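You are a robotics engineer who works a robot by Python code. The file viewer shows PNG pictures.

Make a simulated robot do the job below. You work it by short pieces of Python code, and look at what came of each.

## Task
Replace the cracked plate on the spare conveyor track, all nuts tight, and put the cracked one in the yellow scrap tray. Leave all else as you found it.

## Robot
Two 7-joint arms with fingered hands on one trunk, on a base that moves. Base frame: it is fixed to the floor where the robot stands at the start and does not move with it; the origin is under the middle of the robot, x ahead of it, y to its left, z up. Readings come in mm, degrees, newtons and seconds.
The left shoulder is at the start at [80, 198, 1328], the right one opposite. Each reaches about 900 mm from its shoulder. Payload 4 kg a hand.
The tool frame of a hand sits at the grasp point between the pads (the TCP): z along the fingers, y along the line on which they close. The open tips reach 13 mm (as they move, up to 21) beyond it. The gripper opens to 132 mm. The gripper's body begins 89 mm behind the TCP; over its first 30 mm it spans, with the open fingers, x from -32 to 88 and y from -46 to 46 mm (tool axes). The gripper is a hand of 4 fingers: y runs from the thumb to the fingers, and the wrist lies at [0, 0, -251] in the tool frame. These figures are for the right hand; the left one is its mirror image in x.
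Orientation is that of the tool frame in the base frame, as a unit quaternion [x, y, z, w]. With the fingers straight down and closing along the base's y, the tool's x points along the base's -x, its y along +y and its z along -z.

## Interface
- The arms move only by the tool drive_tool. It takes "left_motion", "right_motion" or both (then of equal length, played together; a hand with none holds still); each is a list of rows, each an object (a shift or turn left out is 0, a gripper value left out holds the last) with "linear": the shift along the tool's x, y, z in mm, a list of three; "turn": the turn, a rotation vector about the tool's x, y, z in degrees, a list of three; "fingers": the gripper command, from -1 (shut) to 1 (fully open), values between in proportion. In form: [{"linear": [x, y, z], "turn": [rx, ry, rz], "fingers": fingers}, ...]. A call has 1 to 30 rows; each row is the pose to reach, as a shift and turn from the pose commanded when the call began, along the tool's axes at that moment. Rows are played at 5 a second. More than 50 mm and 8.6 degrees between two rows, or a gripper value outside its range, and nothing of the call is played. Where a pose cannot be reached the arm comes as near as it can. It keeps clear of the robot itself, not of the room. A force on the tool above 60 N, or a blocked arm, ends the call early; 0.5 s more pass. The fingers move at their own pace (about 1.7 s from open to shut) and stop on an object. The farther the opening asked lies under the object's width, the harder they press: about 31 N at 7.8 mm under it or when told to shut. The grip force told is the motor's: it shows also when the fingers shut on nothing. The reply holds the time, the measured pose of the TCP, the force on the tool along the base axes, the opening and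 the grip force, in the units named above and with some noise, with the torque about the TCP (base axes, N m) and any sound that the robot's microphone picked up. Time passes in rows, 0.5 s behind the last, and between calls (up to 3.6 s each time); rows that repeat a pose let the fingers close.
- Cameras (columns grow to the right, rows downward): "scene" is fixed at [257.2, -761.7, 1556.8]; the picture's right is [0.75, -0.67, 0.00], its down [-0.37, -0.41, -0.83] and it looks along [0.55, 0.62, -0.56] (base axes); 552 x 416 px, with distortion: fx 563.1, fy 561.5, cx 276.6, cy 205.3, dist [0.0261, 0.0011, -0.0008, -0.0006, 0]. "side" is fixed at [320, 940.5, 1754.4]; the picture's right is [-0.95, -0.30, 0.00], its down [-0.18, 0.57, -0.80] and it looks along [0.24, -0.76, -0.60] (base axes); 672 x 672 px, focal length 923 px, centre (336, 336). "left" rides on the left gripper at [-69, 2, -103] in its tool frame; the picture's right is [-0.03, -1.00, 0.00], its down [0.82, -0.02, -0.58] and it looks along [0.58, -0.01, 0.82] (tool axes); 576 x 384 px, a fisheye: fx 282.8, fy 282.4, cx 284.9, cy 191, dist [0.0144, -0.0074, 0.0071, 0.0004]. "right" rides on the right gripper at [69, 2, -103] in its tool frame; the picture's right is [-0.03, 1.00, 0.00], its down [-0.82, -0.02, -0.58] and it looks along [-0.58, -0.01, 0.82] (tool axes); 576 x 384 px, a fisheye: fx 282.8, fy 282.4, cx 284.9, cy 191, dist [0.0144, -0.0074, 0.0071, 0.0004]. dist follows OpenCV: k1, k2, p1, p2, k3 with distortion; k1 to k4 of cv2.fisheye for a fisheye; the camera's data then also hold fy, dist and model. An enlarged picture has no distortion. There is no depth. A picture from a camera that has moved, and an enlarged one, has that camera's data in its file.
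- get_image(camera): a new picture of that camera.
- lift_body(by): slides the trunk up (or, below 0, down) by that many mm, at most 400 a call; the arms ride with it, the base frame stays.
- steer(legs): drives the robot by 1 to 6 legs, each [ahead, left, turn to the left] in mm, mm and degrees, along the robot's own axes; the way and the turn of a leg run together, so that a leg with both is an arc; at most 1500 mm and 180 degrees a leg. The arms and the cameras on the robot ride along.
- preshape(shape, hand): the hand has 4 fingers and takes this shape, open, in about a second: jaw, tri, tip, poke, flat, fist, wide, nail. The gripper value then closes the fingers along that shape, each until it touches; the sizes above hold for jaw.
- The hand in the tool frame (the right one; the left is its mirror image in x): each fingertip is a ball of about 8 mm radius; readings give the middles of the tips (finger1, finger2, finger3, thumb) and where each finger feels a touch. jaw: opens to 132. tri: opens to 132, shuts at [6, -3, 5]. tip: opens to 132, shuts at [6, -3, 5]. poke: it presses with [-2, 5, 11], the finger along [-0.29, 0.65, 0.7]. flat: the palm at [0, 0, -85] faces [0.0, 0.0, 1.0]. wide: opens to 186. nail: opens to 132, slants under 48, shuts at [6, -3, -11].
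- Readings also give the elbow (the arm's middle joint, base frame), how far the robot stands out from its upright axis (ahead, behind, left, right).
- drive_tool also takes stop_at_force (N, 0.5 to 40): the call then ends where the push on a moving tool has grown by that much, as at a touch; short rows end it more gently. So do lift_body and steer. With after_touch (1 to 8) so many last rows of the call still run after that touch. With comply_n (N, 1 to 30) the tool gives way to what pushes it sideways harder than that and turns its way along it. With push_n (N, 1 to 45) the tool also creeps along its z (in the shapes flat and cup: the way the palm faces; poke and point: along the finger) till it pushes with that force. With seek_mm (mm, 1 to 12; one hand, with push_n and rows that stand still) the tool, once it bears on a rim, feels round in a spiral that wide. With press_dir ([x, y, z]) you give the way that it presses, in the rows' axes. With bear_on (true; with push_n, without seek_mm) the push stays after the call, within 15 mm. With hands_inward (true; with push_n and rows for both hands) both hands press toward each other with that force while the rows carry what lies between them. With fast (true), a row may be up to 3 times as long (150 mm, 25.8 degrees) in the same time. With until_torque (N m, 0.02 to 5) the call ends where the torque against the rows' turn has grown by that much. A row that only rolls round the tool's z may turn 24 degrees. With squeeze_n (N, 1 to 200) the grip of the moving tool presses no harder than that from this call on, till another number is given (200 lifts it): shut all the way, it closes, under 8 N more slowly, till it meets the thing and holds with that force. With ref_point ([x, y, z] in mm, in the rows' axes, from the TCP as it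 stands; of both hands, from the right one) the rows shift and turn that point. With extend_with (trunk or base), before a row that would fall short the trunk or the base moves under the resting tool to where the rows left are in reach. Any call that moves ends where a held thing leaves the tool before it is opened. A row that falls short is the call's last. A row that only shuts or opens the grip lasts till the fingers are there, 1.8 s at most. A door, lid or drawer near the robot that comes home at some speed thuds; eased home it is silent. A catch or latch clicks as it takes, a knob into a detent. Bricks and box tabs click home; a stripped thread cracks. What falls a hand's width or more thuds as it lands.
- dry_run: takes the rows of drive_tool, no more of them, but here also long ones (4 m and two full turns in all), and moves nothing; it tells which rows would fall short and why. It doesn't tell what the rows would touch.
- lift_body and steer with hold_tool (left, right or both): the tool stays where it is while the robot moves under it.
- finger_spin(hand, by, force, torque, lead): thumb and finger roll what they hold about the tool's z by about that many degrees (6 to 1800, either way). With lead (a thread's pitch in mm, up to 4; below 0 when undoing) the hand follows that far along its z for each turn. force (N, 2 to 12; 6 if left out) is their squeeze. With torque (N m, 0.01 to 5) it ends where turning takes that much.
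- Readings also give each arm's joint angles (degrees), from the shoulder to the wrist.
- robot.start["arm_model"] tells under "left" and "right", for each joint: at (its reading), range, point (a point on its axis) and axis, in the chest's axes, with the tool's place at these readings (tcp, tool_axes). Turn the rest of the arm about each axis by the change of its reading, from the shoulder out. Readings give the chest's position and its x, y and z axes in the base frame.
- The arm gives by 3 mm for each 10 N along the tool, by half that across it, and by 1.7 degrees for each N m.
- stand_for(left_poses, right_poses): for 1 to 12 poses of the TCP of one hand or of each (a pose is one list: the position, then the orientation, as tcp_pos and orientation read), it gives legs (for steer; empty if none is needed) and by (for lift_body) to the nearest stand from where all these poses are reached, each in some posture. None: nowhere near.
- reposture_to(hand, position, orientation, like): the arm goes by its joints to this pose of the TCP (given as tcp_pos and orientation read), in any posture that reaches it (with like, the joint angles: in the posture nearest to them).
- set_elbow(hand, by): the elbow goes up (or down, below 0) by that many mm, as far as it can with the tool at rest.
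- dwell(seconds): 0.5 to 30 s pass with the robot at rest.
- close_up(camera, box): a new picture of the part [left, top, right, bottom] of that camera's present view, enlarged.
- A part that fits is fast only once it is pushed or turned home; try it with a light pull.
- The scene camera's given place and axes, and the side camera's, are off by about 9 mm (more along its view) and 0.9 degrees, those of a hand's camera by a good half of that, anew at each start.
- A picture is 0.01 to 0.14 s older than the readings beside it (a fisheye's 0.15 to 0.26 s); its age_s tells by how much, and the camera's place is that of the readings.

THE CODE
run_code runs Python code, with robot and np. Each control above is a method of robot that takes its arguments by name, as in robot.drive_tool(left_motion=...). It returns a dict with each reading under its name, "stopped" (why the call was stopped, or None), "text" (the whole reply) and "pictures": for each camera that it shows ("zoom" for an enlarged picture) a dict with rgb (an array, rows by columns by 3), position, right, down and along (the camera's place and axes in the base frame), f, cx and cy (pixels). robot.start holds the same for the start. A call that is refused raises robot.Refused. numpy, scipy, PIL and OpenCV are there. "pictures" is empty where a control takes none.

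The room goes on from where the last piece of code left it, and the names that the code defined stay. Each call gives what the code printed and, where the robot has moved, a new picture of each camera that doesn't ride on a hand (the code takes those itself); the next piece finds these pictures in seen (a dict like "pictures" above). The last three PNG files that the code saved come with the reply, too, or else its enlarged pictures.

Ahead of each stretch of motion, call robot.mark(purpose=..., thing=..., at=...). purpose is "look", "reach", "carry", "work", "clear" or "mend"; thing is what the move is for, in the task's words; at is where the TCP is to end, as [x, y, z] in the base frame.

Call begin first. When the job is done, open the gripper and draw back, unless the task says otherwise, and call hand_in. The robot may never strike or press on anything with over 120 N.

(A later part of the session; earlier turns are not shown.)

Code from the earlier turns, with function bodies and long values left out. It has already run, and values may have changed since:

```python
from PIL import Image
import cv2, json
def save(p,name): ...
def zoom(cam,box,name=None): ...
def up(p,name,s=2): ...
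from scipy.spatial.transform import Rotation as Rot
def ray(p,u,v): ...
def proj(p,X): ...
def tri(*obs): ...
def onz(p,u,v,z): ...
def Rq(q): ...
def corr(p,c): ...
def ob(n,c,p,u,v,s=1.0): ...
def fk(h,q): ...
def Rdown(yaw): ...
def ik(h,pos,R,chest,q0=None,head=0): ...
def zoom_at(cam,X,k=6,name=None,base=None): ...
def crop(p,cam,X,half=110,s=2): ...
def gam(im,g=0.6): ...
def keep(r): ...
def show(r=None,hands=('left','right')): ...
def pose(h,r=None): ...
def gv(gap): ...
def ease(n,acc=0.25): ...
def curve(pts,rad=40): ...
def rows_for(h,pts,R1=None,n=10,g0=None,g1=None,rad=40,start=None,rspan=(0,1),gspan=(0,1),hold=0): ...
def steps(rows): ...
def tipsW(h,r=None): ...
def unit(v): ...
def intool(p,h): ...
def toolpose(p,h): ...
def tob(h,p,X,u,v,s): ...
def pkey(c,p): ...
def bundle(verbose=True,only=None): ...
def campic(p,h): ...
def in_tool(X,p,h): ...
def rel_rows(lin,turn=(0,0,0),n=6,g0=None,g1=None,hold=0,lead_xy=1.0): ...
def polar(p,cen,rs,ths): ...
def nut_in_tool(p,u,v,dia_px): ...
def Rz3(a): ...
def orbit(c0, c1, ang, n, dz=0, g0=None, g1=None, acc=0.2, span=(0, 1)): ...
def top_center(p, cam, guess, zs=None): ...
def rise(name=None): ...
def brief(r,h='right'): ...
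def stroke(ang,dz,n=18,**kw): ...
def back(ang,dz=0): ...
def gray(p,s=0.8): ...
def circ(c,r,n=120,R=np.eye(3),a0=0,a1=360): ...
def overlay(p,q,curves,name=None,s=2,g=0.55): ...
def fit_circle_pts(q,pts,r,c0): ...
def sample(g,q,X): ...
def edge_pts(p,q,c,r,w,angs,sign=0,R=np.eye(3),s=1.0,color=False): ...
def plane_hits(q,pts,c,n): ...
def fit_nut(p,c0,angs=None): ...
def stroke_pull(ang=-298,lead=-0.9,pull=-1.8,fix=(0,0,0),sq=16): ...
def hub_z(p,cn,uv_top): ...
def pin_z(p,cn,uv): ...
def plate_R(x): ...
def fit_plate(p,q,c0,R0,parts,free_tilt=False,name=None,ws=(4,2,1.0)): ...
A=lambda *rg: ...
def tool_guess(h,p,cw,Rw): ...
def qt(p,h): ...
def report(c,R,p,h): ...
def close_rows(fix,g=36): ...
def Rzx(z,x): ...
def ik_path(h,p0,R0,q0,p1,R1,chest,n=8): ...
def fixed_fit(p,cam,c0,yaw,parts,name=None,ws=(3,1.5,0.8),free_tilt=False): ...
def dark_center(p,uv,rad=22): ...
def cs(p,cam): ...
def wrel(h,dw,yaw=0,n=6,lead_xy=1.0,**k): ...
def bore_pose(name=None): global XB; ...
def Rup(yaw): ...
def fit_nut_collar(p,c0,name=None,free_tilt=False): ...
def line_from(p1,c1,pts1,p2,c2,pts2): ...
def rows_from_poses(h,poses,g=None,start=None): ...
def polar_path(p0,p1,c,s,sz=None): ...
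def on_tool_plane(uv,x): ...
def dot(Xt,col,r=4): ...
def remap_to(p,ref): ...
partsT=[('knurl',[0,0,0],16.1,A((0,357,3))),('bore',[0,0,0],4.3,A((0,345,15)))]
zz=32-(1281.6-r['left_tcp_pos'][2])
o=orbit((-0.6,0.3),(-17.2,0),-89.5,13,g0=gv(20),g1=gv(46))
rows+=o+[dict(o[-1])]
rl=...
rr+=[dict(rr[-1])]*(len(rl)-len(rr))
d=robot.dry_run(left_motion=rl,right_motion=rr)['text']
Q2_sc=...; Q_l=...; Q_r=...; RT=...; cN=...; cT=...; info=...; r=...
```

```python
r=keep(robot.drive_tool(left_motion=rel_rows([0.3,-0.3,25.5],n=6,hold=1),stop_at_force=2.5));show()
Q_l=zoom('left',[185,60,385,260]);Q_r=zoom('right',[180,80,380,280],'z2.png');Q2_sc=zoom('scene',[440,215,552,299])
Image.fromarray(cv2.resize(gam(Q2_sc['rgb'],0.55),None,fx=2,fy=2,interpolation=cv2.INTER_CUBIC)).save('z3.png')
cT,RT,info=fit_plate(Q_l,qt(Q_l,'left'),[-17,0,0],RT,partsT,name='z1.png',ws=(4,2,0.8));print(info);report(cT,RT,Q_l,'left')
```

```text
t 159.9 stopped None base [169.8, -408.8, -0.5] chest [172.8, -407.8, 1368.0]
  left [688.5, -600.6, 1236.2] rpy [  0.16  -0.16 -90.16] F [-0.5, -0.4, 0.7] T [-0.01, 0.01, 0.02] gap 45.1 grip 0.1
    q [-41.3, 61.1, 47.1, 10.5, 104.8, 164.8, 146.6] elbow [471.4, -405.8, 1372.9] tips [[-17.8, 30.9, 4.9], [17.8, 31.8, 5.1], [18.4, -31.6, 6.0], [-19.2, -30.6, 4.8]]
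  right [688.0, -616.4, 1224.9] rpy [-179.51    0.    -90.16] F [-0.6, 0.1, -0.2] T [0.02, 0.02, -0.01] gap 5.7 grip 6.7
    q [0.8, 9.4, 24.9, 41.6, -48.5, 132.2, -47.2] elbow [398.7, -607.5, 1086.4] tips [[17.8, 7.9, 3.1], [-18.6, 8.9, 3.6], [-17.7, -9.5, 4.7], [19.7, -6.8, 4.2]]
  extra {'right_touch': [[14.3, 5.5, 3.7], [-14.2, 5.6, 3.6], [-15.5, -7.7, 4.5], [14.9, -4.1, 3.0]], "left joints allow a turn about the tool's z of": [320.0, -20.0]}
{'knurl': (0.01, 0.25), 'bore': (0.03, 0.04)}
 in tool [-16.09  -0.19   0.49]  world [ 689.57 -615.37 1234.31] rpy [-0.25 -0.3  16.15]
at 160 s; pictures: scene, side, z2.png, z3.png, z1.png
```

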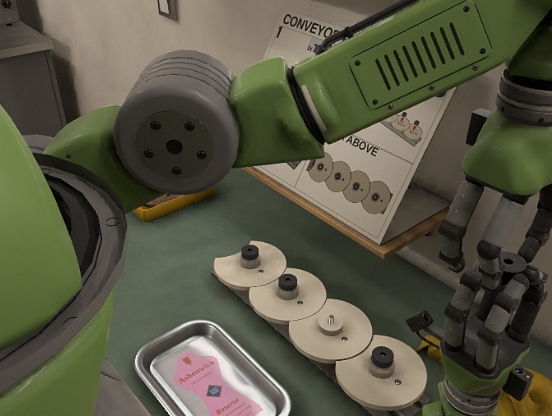

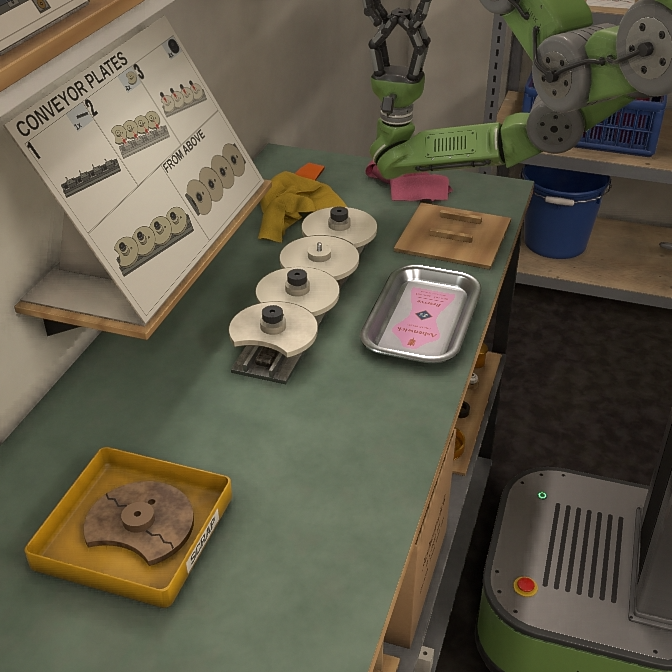

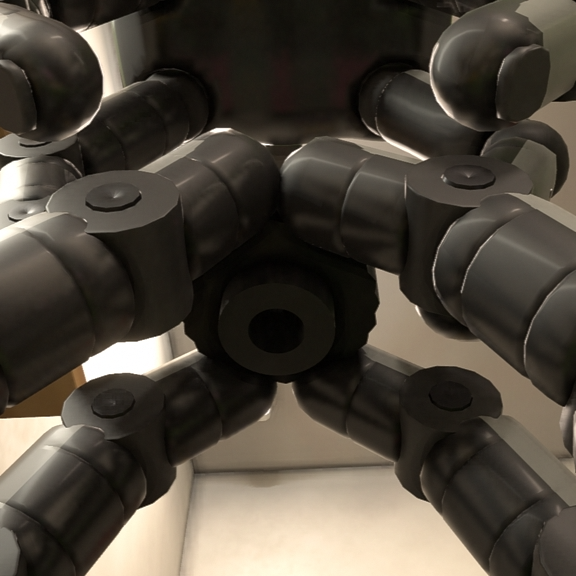

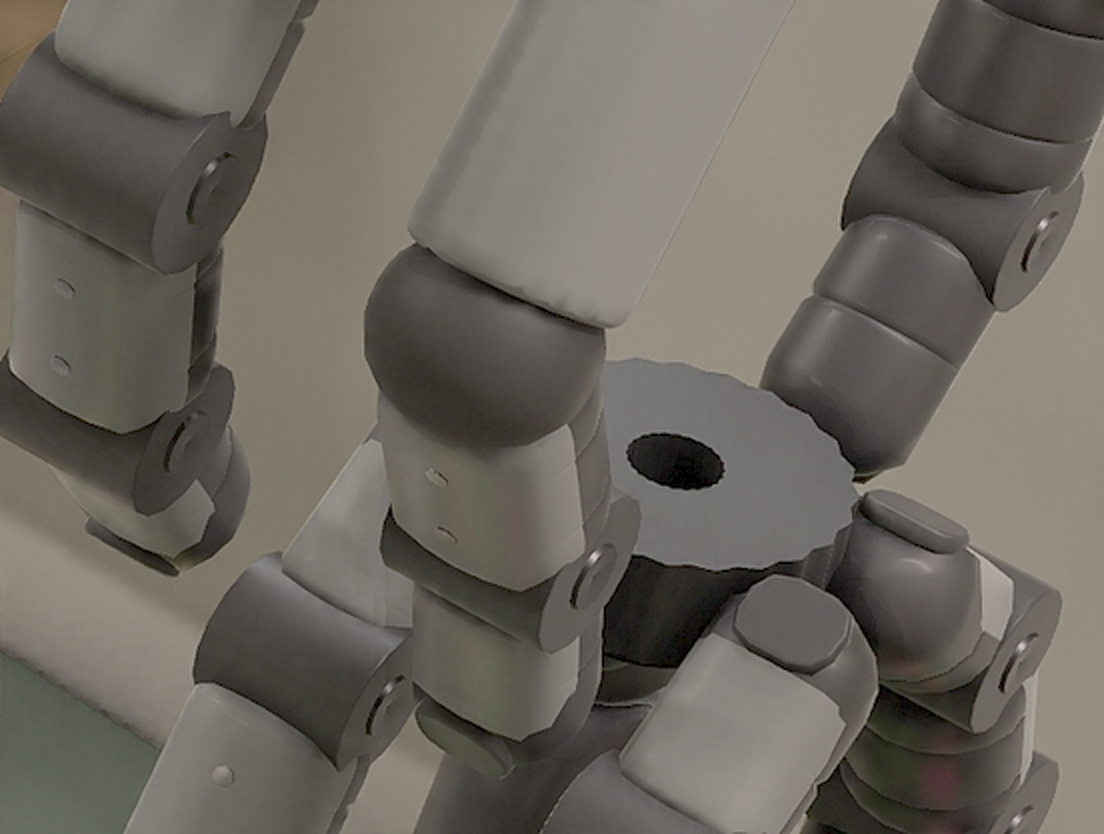

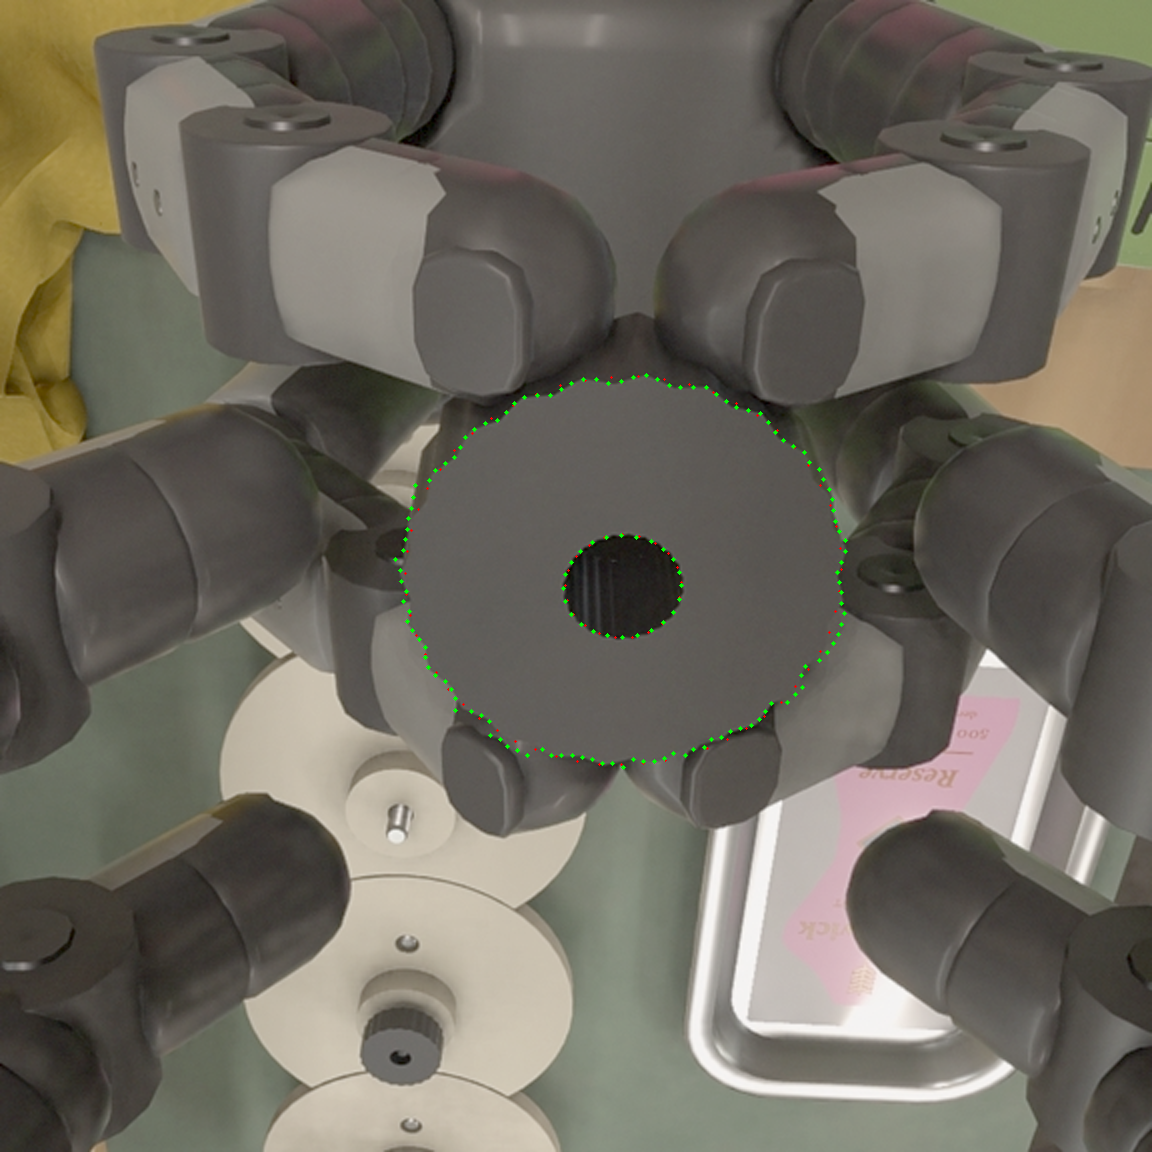

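```python
fix=[1.1,0,1.4]
r=keep(robot.drive_tool(left_motion=[{'linear':fix,'fingers':gv(36)},{'linear':fix,'fingers':-1},{'linear':fix,'fingers':-1},{'linear':fix,'fingers':-1},{'linear':fix,'fingers':-1}],squeeze_n=7));show()
R2_l=zoom('left',[185,60,385,260]);R2_r=zoom('right',[180,80,380,280],'z2.png');R2_sc=zoom('scene',[440,215,552,299])
Image.fromarray(cv2.resize(gam(R2_sc['rgb'],0.55),None,fx=2,fy=2,interpolation=cv2.INTER_CUBIC)).save('z3.png')
cT,RT,info=fit_plate(R2_l,qt(R2_l,'left'),[-17,0,-1],RT,partsT,name='z1.png',ws=(3,1.5,0.8));print(info);report(cT,RT,R2_l,'left')
```

```text
t 162.0 stopped None base [169.8, -408.8, -0.5] chest [172.8, -407.7, 1368.0]
  left [687.5, -599.8, 1234.5] rpy [  0.16  -0.16 -90.16] F [-0.6, 0.2, 0.8] T [0.02, 0.0, -0.03] gap 17.8 grip 4.2
    q [-41.3, 60.1, 48.2, 10.4, 104.7, 164.9, 146.4] elbow [470.0, -404.5, 1370.9] tips [[-18.1, 25.0, 5.5], [18.1, 8.3, 5.9], [17.7, -5.8, 6.8], [-18.5, -22.7, 5.2]]
  right [688.0, -616.3, 1224.9] rpy [-179.51    0.    -90.16] F [-0.1, 0.0, -0.6] T [0.04, -0.01, 0.0] gap 5.8 grip 6.8
    q [0.8, 9.4, 24.9, 41.6, -48.5, 132.2, -47.2] elbow [398.7, -607.5, 1086.4] tips [[18.1, 7.1, 4.0], [-18.6, 8.9, 3.6], [-18.4, -10.2, 4.3], [19.7, -6.8, 4.2]]
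  extra {'left_mean force': [-0.19, 0.04, 0.26], 'right_mean force': [0.54, -0.06, -0.37], 'right_touch': [[14.8, 4.9, 4.4], [-14.2, 5.6, 3.7], [-14.7, -6.5, 4.3], [14.8, -6.0, 3.3]], "left joints allow a turn about the tool's z of": [320.0, -20.0]}
{'knurl': (-0.0, 0.18), 'bore': (0.05, 0.03)}
 in tool [-16.9    0.96  -2.12]  world [ 688.88 -616.35 1235.85] rpy [-0.29 -0.25 28.11]
at 162 s; pictures: scene, side, z2.png, z3.png, z1.png
```

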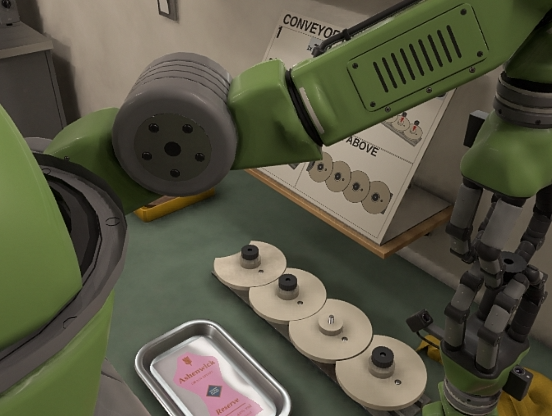

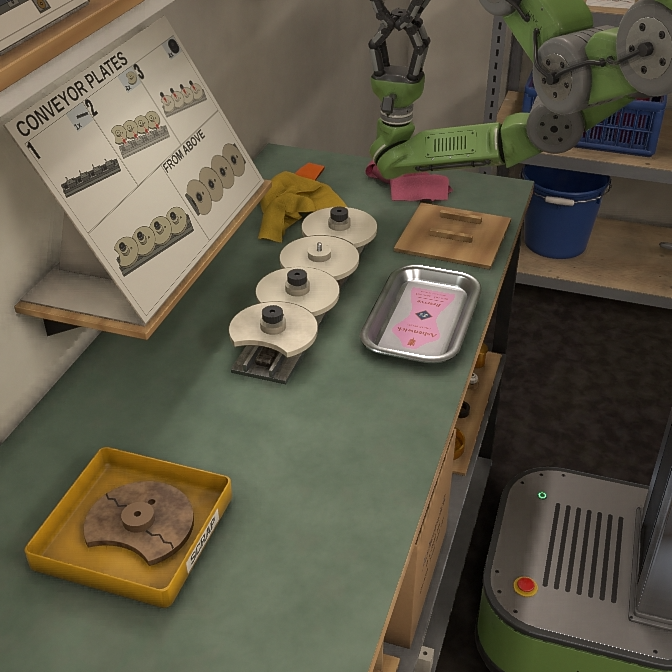

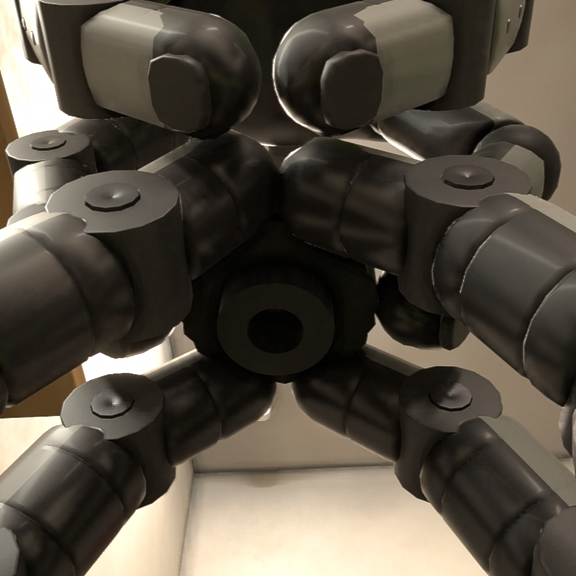

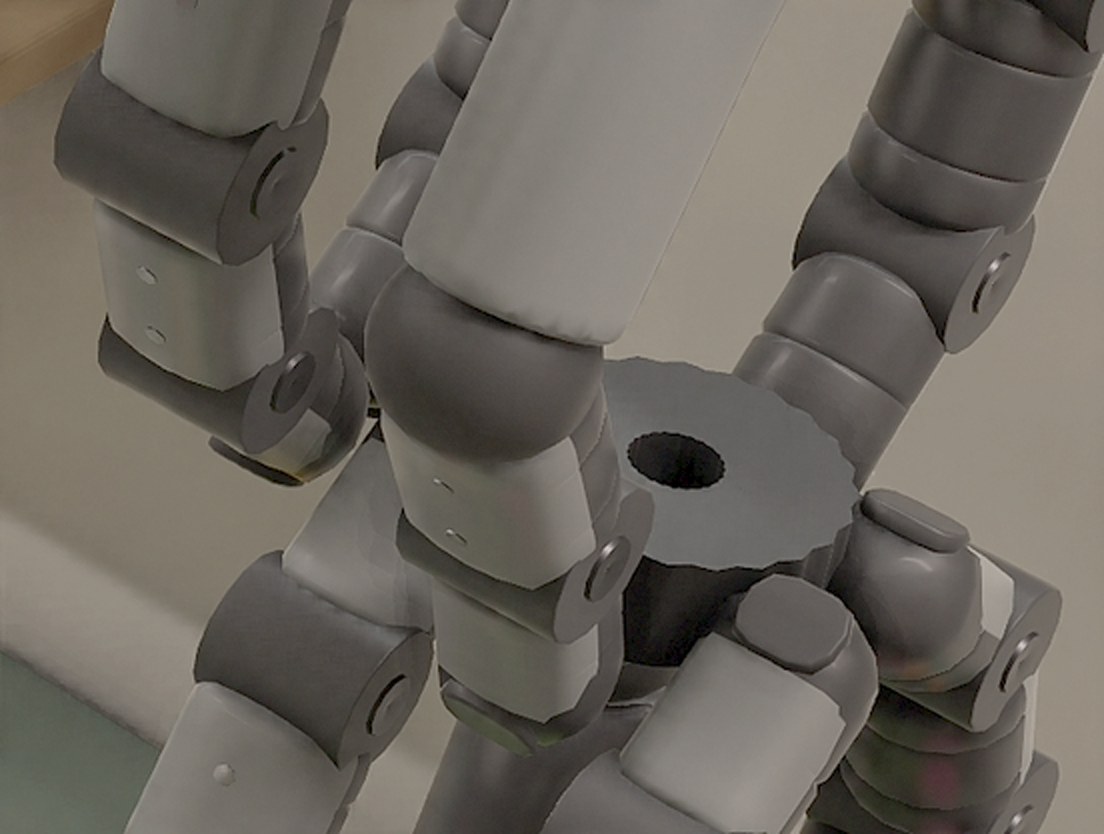

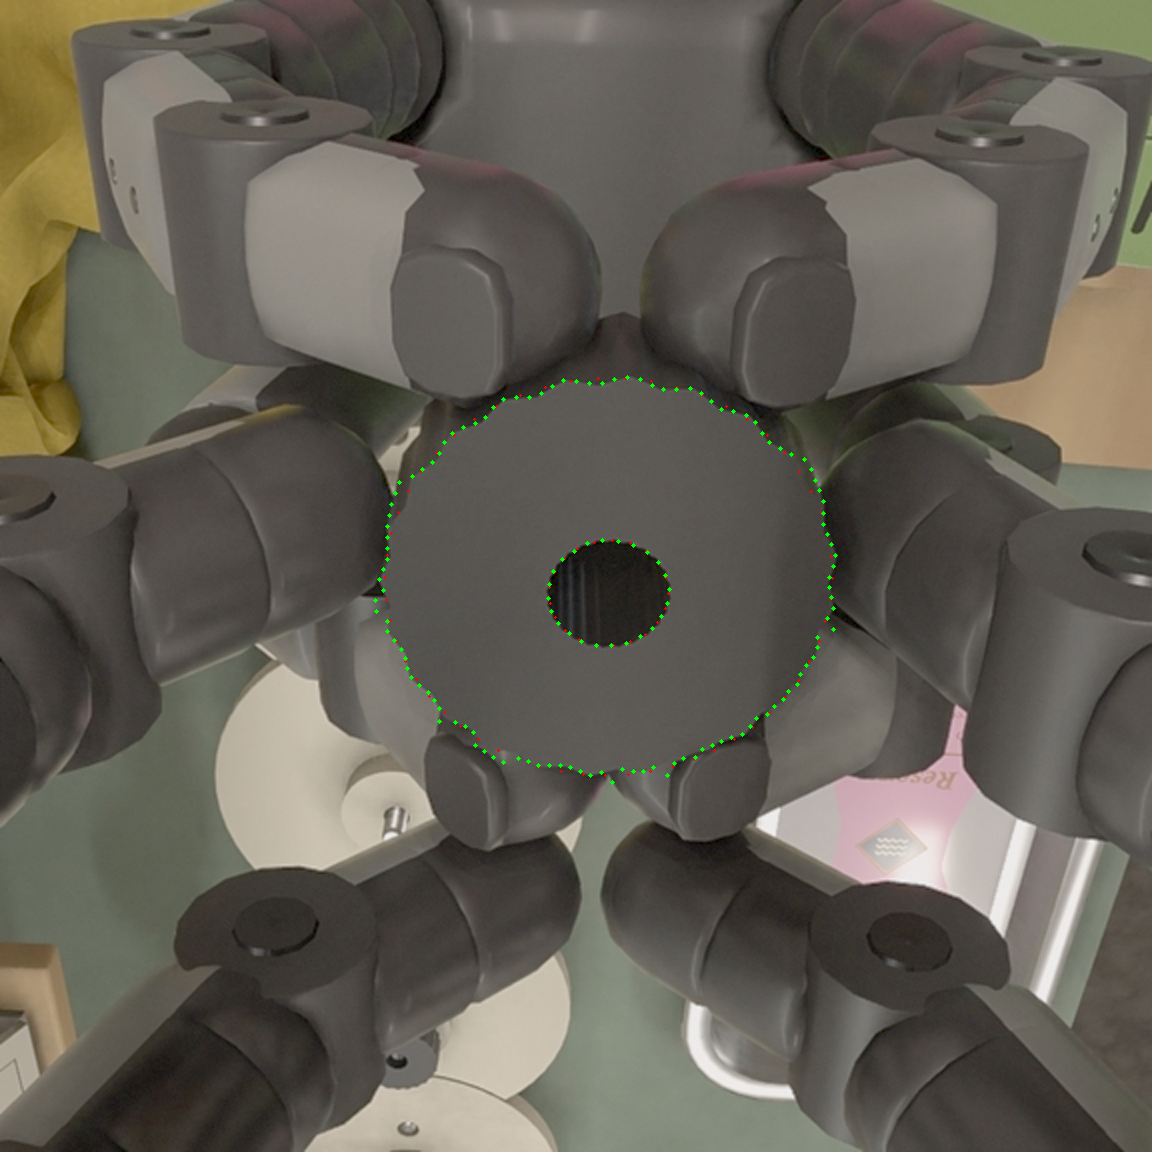

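```python
p=zoom('left',[185,60,385,260],'l0.png')
q=qt(p,'left')
c,R,info=fit_plate(p,q,cT,RT,partsT,name='l0f.png',free_tilt=True)
print(c,Rot.from_matrix(R).as_euler('xyz',degrees=True),info)
print(partsT)
pi=robot.get_image(camera='side')['pictures']['side']
qq=cs(pi,'side')
print(proj(qq,np.array([688,-617,1232.])))
uv=np.array(proj(qq,np.array([688,-617,1232.]))).ravel()
zoom('side',[int(uv[0]-50),int(uv[1]-50),int(uv[0]+50),int(uv[1]+50)],'s0.png')
```

```text
[-17.4    0.99  -3.18] [177.69  -0.07  65.62] {'knurl': (0.03, 0.18), 'bore': (0.05, 0.02)}
[('knurl', [0, 0, 0], 16.1, array([  0.,   3.,   6.,   9.,  12.,  15.,  18.,  21.,  24.,  27.,  30.,  33.,  36.,  39.,  42.,  45.,  48.,  51.,  54.,  57.,  60.,  63.,  66.,  69.,  72.,
        75.,  78.,  81.,  84.,  87.,  90.,  93.,  96.,  99., 102., 105., 108., 111., 114., 117., 120., 123., 126., 129., 132., 135., 138., 141., 144., 147.,
       150., 153., 156., 159., 162., 165., 168., 171., 174., 177., 180., 183., 186., 189., 192., 195., 198., 201., 204., 207., 210., 213., 216., 219., 222.,
       225., 228., 231., 234., 237., 240., 243., 246., 249., 252., 255., 258., 261., 264., 267., 270., 273., 276., 279., 282., 285., 288., 291., 294., 297.,
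       300., 303., 306., 309., 312., 315., 318., 321., 324., 327., 330., 333., 336., 339., 342., 345., 348., 351., 354., 357.])), ('bore', [0, 0, 0], 4.3, array([  0.,  15.,  30.,  45.,  60.,  75.,  90., 105., 120., 135., 150., 165., 180., 195., 210., 225., 240., 255., 270., 285., 300., 315., 330., 345.]))]
[[401.32  15.37]]
Traceback (most recent call last):
  File "code83", line 10, in <module>
    zoom('side',[int(uv[0]-50),int(uv[1]-50),int(uv[0]+50),int(uv[1]+50)],'s0.png')
    ~~~~^^^^^^^^^^^^^^^^^^^^^^^^^^^^^^^^^^^^^^^^^^^^^^^^^^^^^^^^^^^^^^^^^^^^^^^^^^^
  File "code1", line 8, in zoom
    r=robot.close_up(camera=cam,box=box)
Refused: -34 is not a number from 0 to 672
at 162 s; pictures: l0.png, l0f.png
```

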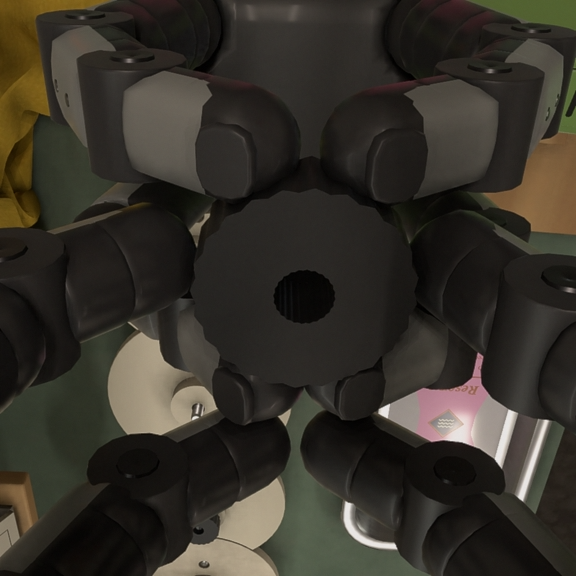

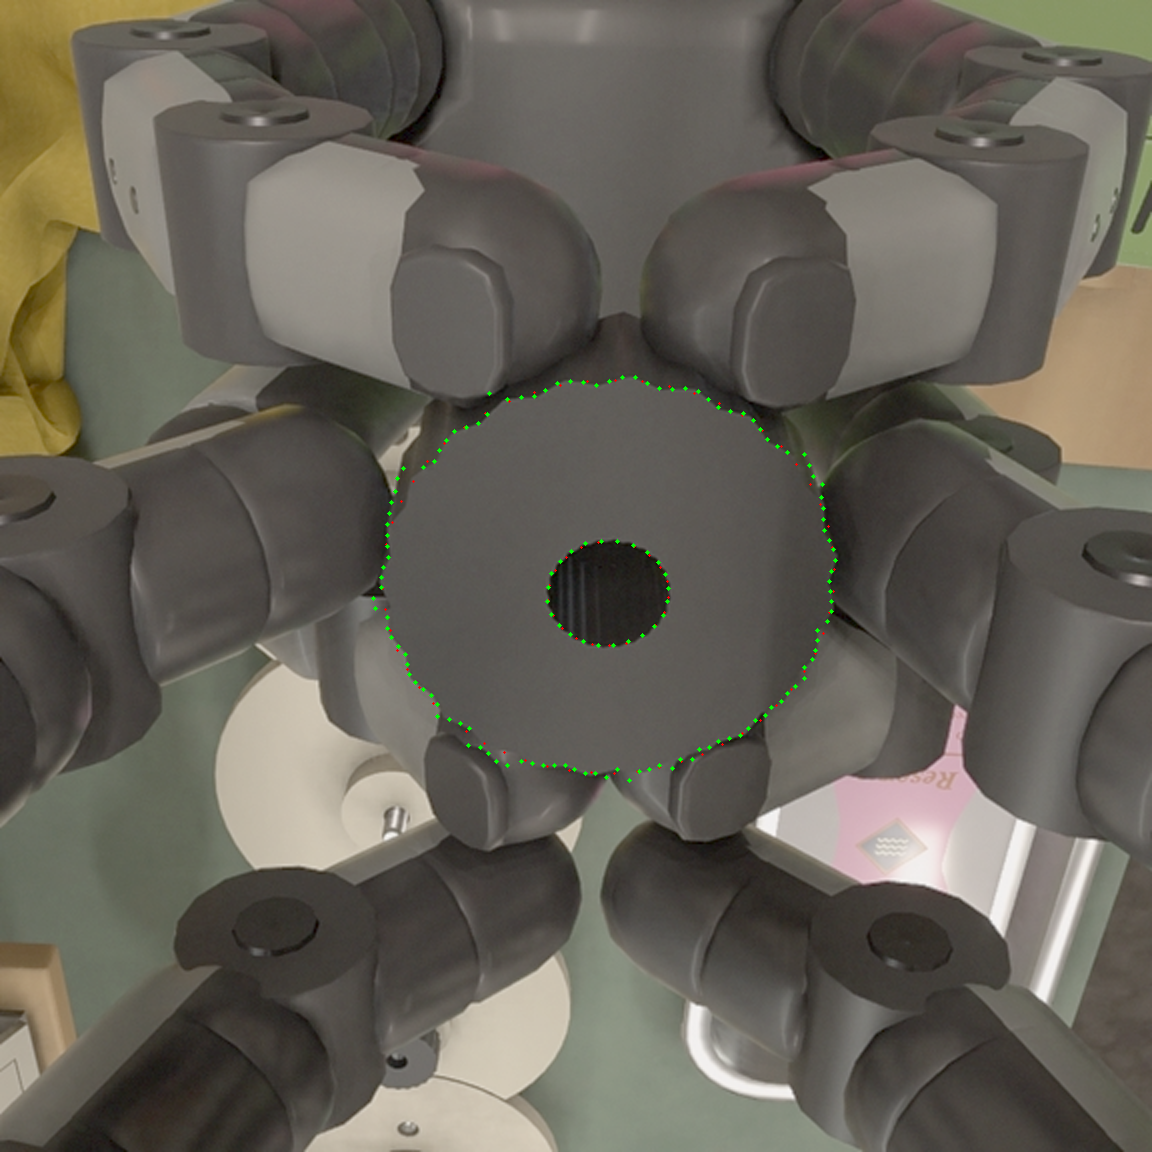

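```python
robot.mark(purpose='reach',thing='nut',at=[687.5,-599.8,1234.5])
r=keep(robot.drive_tool(left_motion=[{'fingers':-1}]*2,squeeze_n=11))
show(r)
def nutL(name=None,free=True):
    global cT,RT
    p=zoom('left',[185,60,385,260]); q=qt(p,'left')
    c,R,info=fit_plate(p,q,cT,RT,partsT,name=name,free_tilt=free)
    print('nut in left tool',c,Rot.from_matrix(R).as_euler('xyz',degrees=True),info)
    cT,RT=c,R
    return c,R,info
nutL('l0f.png')
```

```text
t 162.5 stopped None base [169.8, -408.8, -0.5] chest [172.9, -407.7, 1368.0]
  left [687.3, -600.0, 1234.3] rpy [  0.16  -0.16 -90.16] F [-1.1, -1.0, -0.2] T [-0.03, -0.04, -0.03] gap 16.4 grip 10.7
    q [-41.4, 60.1, 48.2, 10.4, 104.7, 164.9, 146.4] elbow [468.9, -408.7, 1373.0] tips [[-18.4, 21.7, 4.8], [17.8, 5.9, 5.0], [17.5, -3.9, 3.7], [-18.4, -19.9, 4.9]]
  right [688.2, -616.1, 1225.1] rpy [-179.51    0.    -90.16] F [0.8, -0.2, 0.6] T [0.03, -0.01, 0.0] gap 5.7 grip 7.1
    q [0.8, 9.4, 24.9, 41.6, -48.5, 132.1, -47.2] elbow [398.7, -607.5, 1086.4] tips [[18.1, 7.1, 4.0], [-18.6, 8.9, 3.6], [-18.4, -10.2, 4.3], [19.7, -6.8, 4.2]]
  extra {'left_mean force': [-0.43, -0.49, 0.1], 'left_touch': [[-17.0, 17.0, 4.9], None, None, [-16.8, -14.8, 4.1]], 'right_mean force': [0.22, 0.06, 0.17], 'right_touch': [[14.8, 4.9, 3.8], [-14.1, 6.3, 4.6], [-14.3, -7.4, 4.7], [15.4, -5.1, 2.8]], "left joints allow a turn about the tool's z of": [320.0, -20.0]}
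nut in left tool [-17.18   1.2   -3.49] [177.58  -0.47  60.1 ] {'knurl': (-0.02, 0.15), 'bore': (0.07, 0.02)}
at 163 s; pictures: scene, side, l0f.png
```

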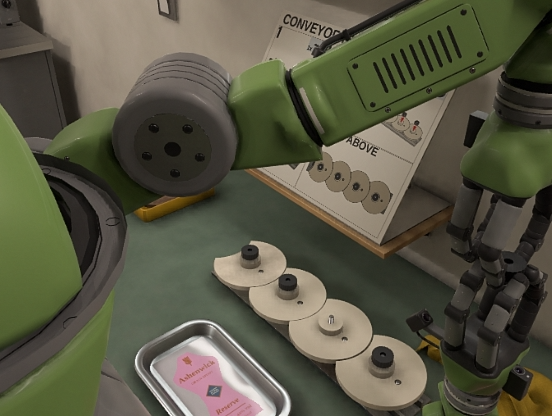

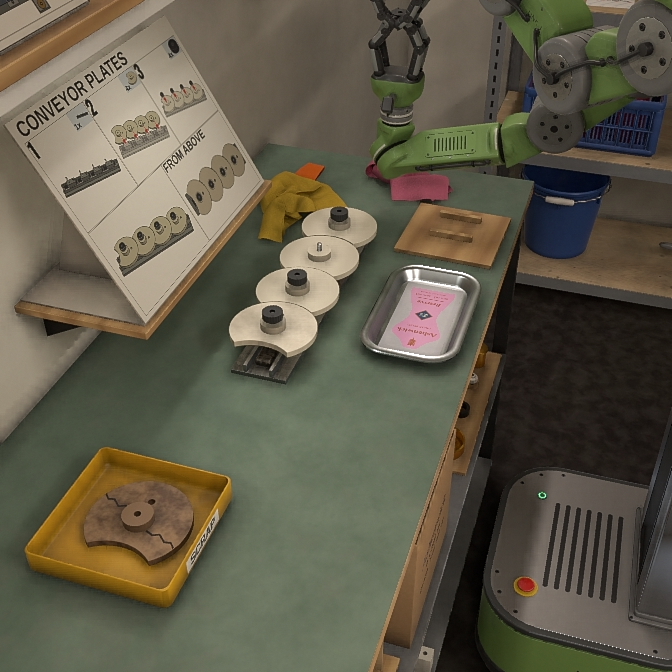

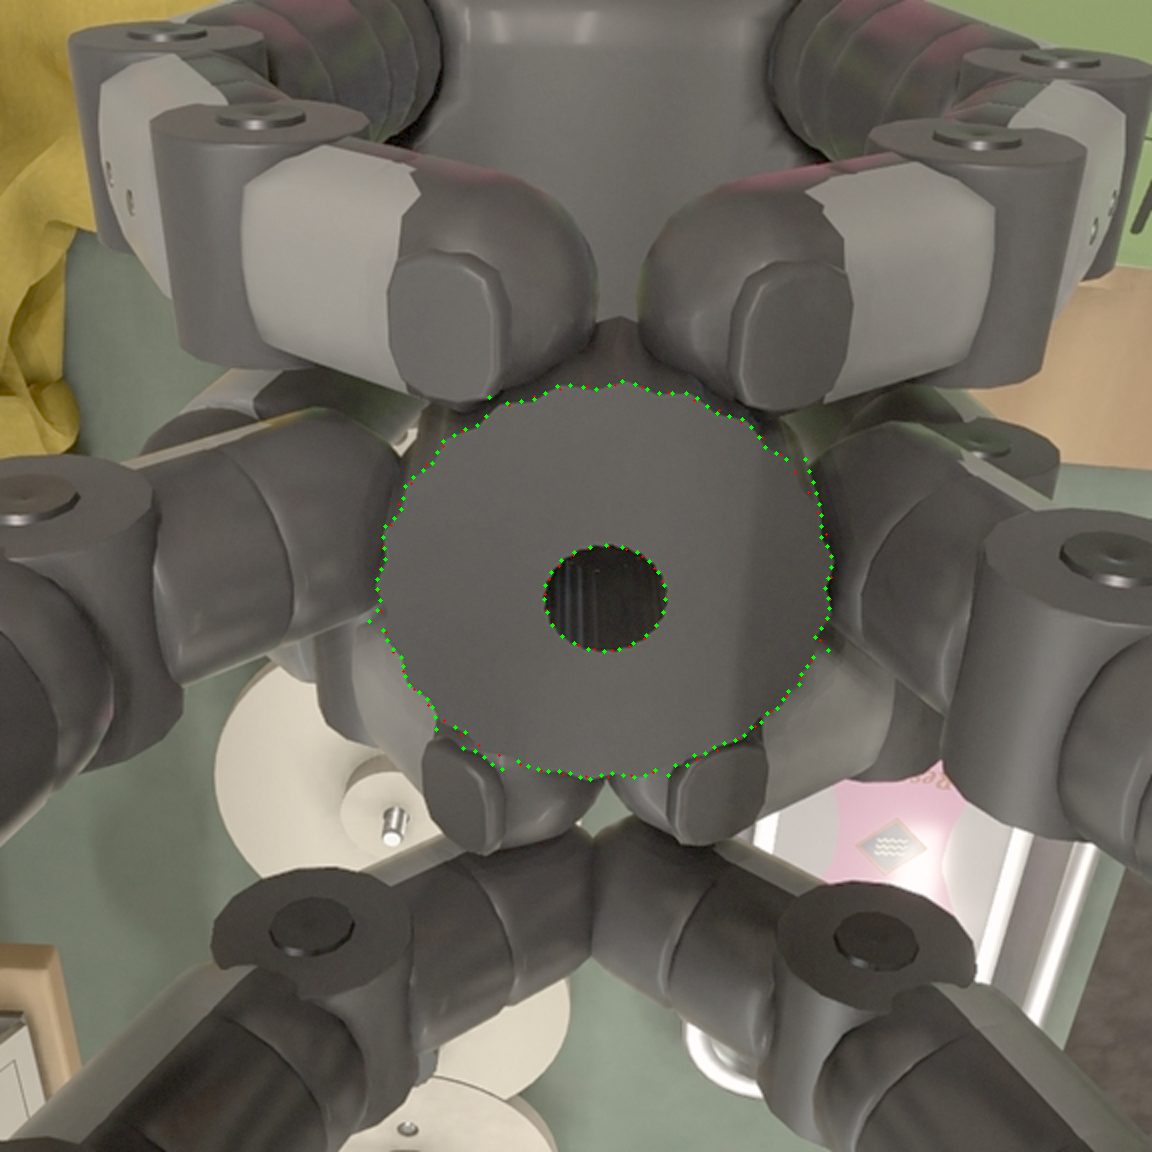

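```python
p0,R0=pose('left')
RL=Rdown(275)
nutT=np.array([-17.1,1.1,-3.0])
STUD=np.array([753.3,-350.1,924.0])
def tcp_for(nut_top,R,nt): return np.array(nut_top,float)-R@np.array(nt,float)
pe=tcp_for(STUD+[0,0,18+12],RL,nutT);print(pe)
pts=[[688,-600,1263],[716,-560,1262],[738,-440,1180],[pe[0],pe[1]-4,1020],pe]
rowsC=rows_for('left',pts,RL,n=20,rad=14,rspan=(0.3,0.9),hold=1)
print(steps(rowsC))
for r_ in rowsC: print((p0+R0@np.array(r_['linear'])).round(1),r_['turn'])
print(robot.dry_run(left_motion=rowsC)['text'])
```

```text
[ 750.71 -333.16  951.  ]
(np.float64(30.3), np.float64(0.6))
[ 687.4 -600.  1239.8] [0.0, 0.0, -0.0]
[ 687.7 -600.  1250. ] [0.0, 0.0, -0.0]
[ 693.6 -592.  1262.4] [0.0, 0.0, -0.0]
[ 707.7 -571.9 1262.3] [0.0, 0.0, -0.0]
[ 718.4 -547.  1253.1] [0.0, 0.0, -0.0]
[ 722.9 -522.3 1236.2] [0.0, 0.0, -0.0]
[ 727.5 -497.6 1219.3] [0.0, 0.0, -0.08]
[ 732.  -472.8 1202.4] [0.02, 0.02, -0.63]
[ 736.5 -448.2 1185.5] [0.04, 0.04, -1.17]
[ 739.4 -428.8 1162.6] [0.05, 0.06, -1.72]
[ 741.4 -412.5 1137.2] [0.07, 0.07, -2.27]
[ 743.4 -396.2 1111.8] [0.08, 0.09, -2.81]
[ 745.4 -379.8 1086.4] [0.1, 0.11, -3.36]
[ 747.5 -363.5 1061. ] [0.12, 0.13, -3.91]
[ 749.5 -347.2 1035.6] [0.13, 0.15, -4.45]
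[ 750.7 -336.6 1008.6] [0.15, 0.16, -4.98]
[ 750.7 -335.1  984. ] [0.15, 0.17, -5.16]
[ 750.7 -334.1  966.6] [0.15, 0.17, -5.16]
[ 750.7 -333.5  956.5] [0.15, 0.17, -5.16]
[ 750.7 -333.2  951. ] [0.15, 0.17, -5.16]
[ 750.7 -333.2  951. ] [0.15, 0.17, -5.16]
every row is in reach
left fingertips at the last pose, as now bent (base frame): [[775.0, -347.0, 947.0], [756.0, -313.0, 947.0], [746.0, -314.0, 947.0], [734.0, -352.0, 947.0]]
at 163 s; pictures: scene, side
```

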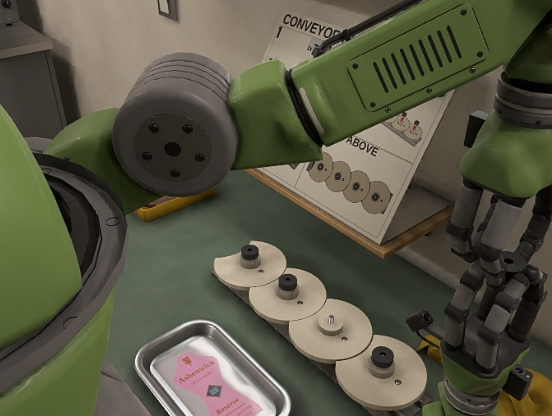

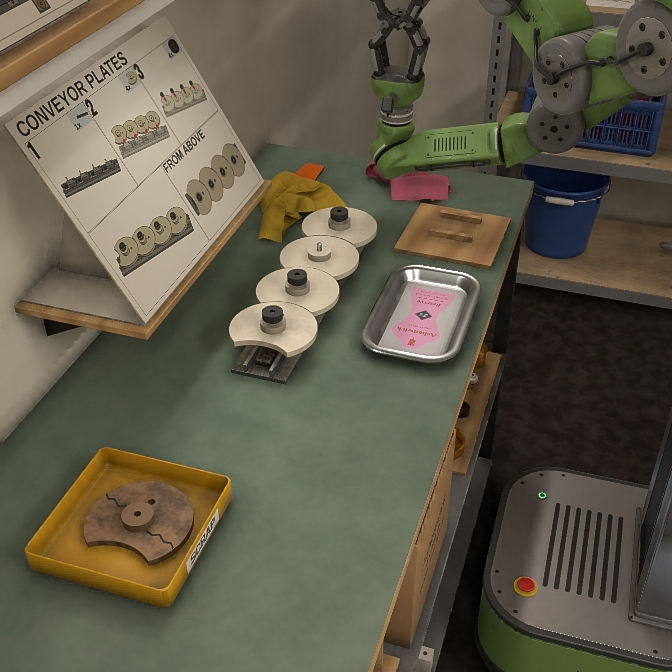

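```python
robot.mark(purpose='clear',thing='nut',at=[688,-616.3,1224.9])
r=keep(robot.drive_tool(right_motion=[{'fingers':gv(21)}]))
print(r['t'],r['stopped'],r.get('left_touch'),r.get('right_touch'),r['right_fingertips'],r['left_fingertips'],r['left_grasp_force'])
c,R,info=nutL('l1.png')
lt=r.get('left_touch')
tilt=np.degrees(np.arccos(abs(R[2,2])))
ok=lt is not None and lt[0] is not None and lt[3] is not None and abs(c[0]+17.5)<3 and tilt<7
print('ok',ok,tilt)
if ok:
    pts=[[688,-600,1267],[716,-562,1263],[731,-450,1175],[pe[0]-1,pe[1]-4,1020],pe]
    rowsC=rows_for('left',pts,RL,n=20,rad=14,rspan=(0.3,0.9),hold=1)
    robot.mark(purpose='carry',thing='nut',at=[float(x) for x in pe])
    r=keep(robot.drive_tool(left_motion=rowsC))
    show(r)
    nutL('l2.png')
    pl=robot.get_image(camera='left')['pictures']['left']; up(pl,'l3.png')
```

```text
163.6 None [[-17.3, 17.1, 4.8], None, None, [-16.4, -15.4, 5.2]] None [[17.9, 18.6, 5.9], [-18.7, 18.8, 5.3], [-18.0, -18.7, 5.2], [18.2, -19.3, 5.5]] [[-19.1, 22.0, 5.0], [18.6, 6.0, 5.4], [18.3, -5.0, 5.3], [-19.1, -20.6, 6.4]] 4.5
nut in left tool [-16.6    1.29  -3.08] [177.79   0.23  69.41] {'knurl': (-0.04, 0.16), 'bore': (0.1, 0.02)}
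ok True 2.2222064951909806
t 168.6 stopped None base [169.8, -408.8, -0.5] chest [174.2, -409.0, 1369.2]
  left [751.9, -333.4, 951.8] rpy [ -0.16   0.17 -85.22] F [0.2, -0.9, -0.2] T [-0.03, -0.03, 0.01] gap 16.1 grip 5.3
    q [-13.3, 14.2, 50.5, 39.3, 132.2, 131.0, 150.9] elbow [452.8, -261.3, 1165.5] tips [[-19.1, 22.0, 5.0], [18.6, 6.0, 5.4], [18.3, -5.0, 5.3], [-18.9, -20.2, 4.8]]
  right [686.8, -615.1, 1224.8] rpy [-179.59   -0.08  -90.16] F [-0.2, 0.0, -0.2] T [-0.03, -0.01, -0.01] gap 22.8 grip 0.0
    q [0.8, 9.2, 25.1, 41.6, -48.3, 131.9, -47.0] elbow [398.0, -611.8, 1082.2] tips [[17.9, 18.6, 5.9], [-18.7, 18.8, 5.3], [-18.0, -18.0, 5.1], [18.2, -19.3, 5.5]]
  extra {'left_touch': [[-17.1, 17.0, 4.8], None, None, [-17.4, -15.3, 5.1]], "left joints allow a turn about the tool's z of": [330.0, -30.0]}
nut in left tool [-19.49   1.9   -2.22] [-154.19    1.24   74.66] {'knurl': (-0.02, 0.23), 'bore': (0.04, 0.56)}
at 169 s; pictures: scene, side, l1.png, l2.png, l3.png
```

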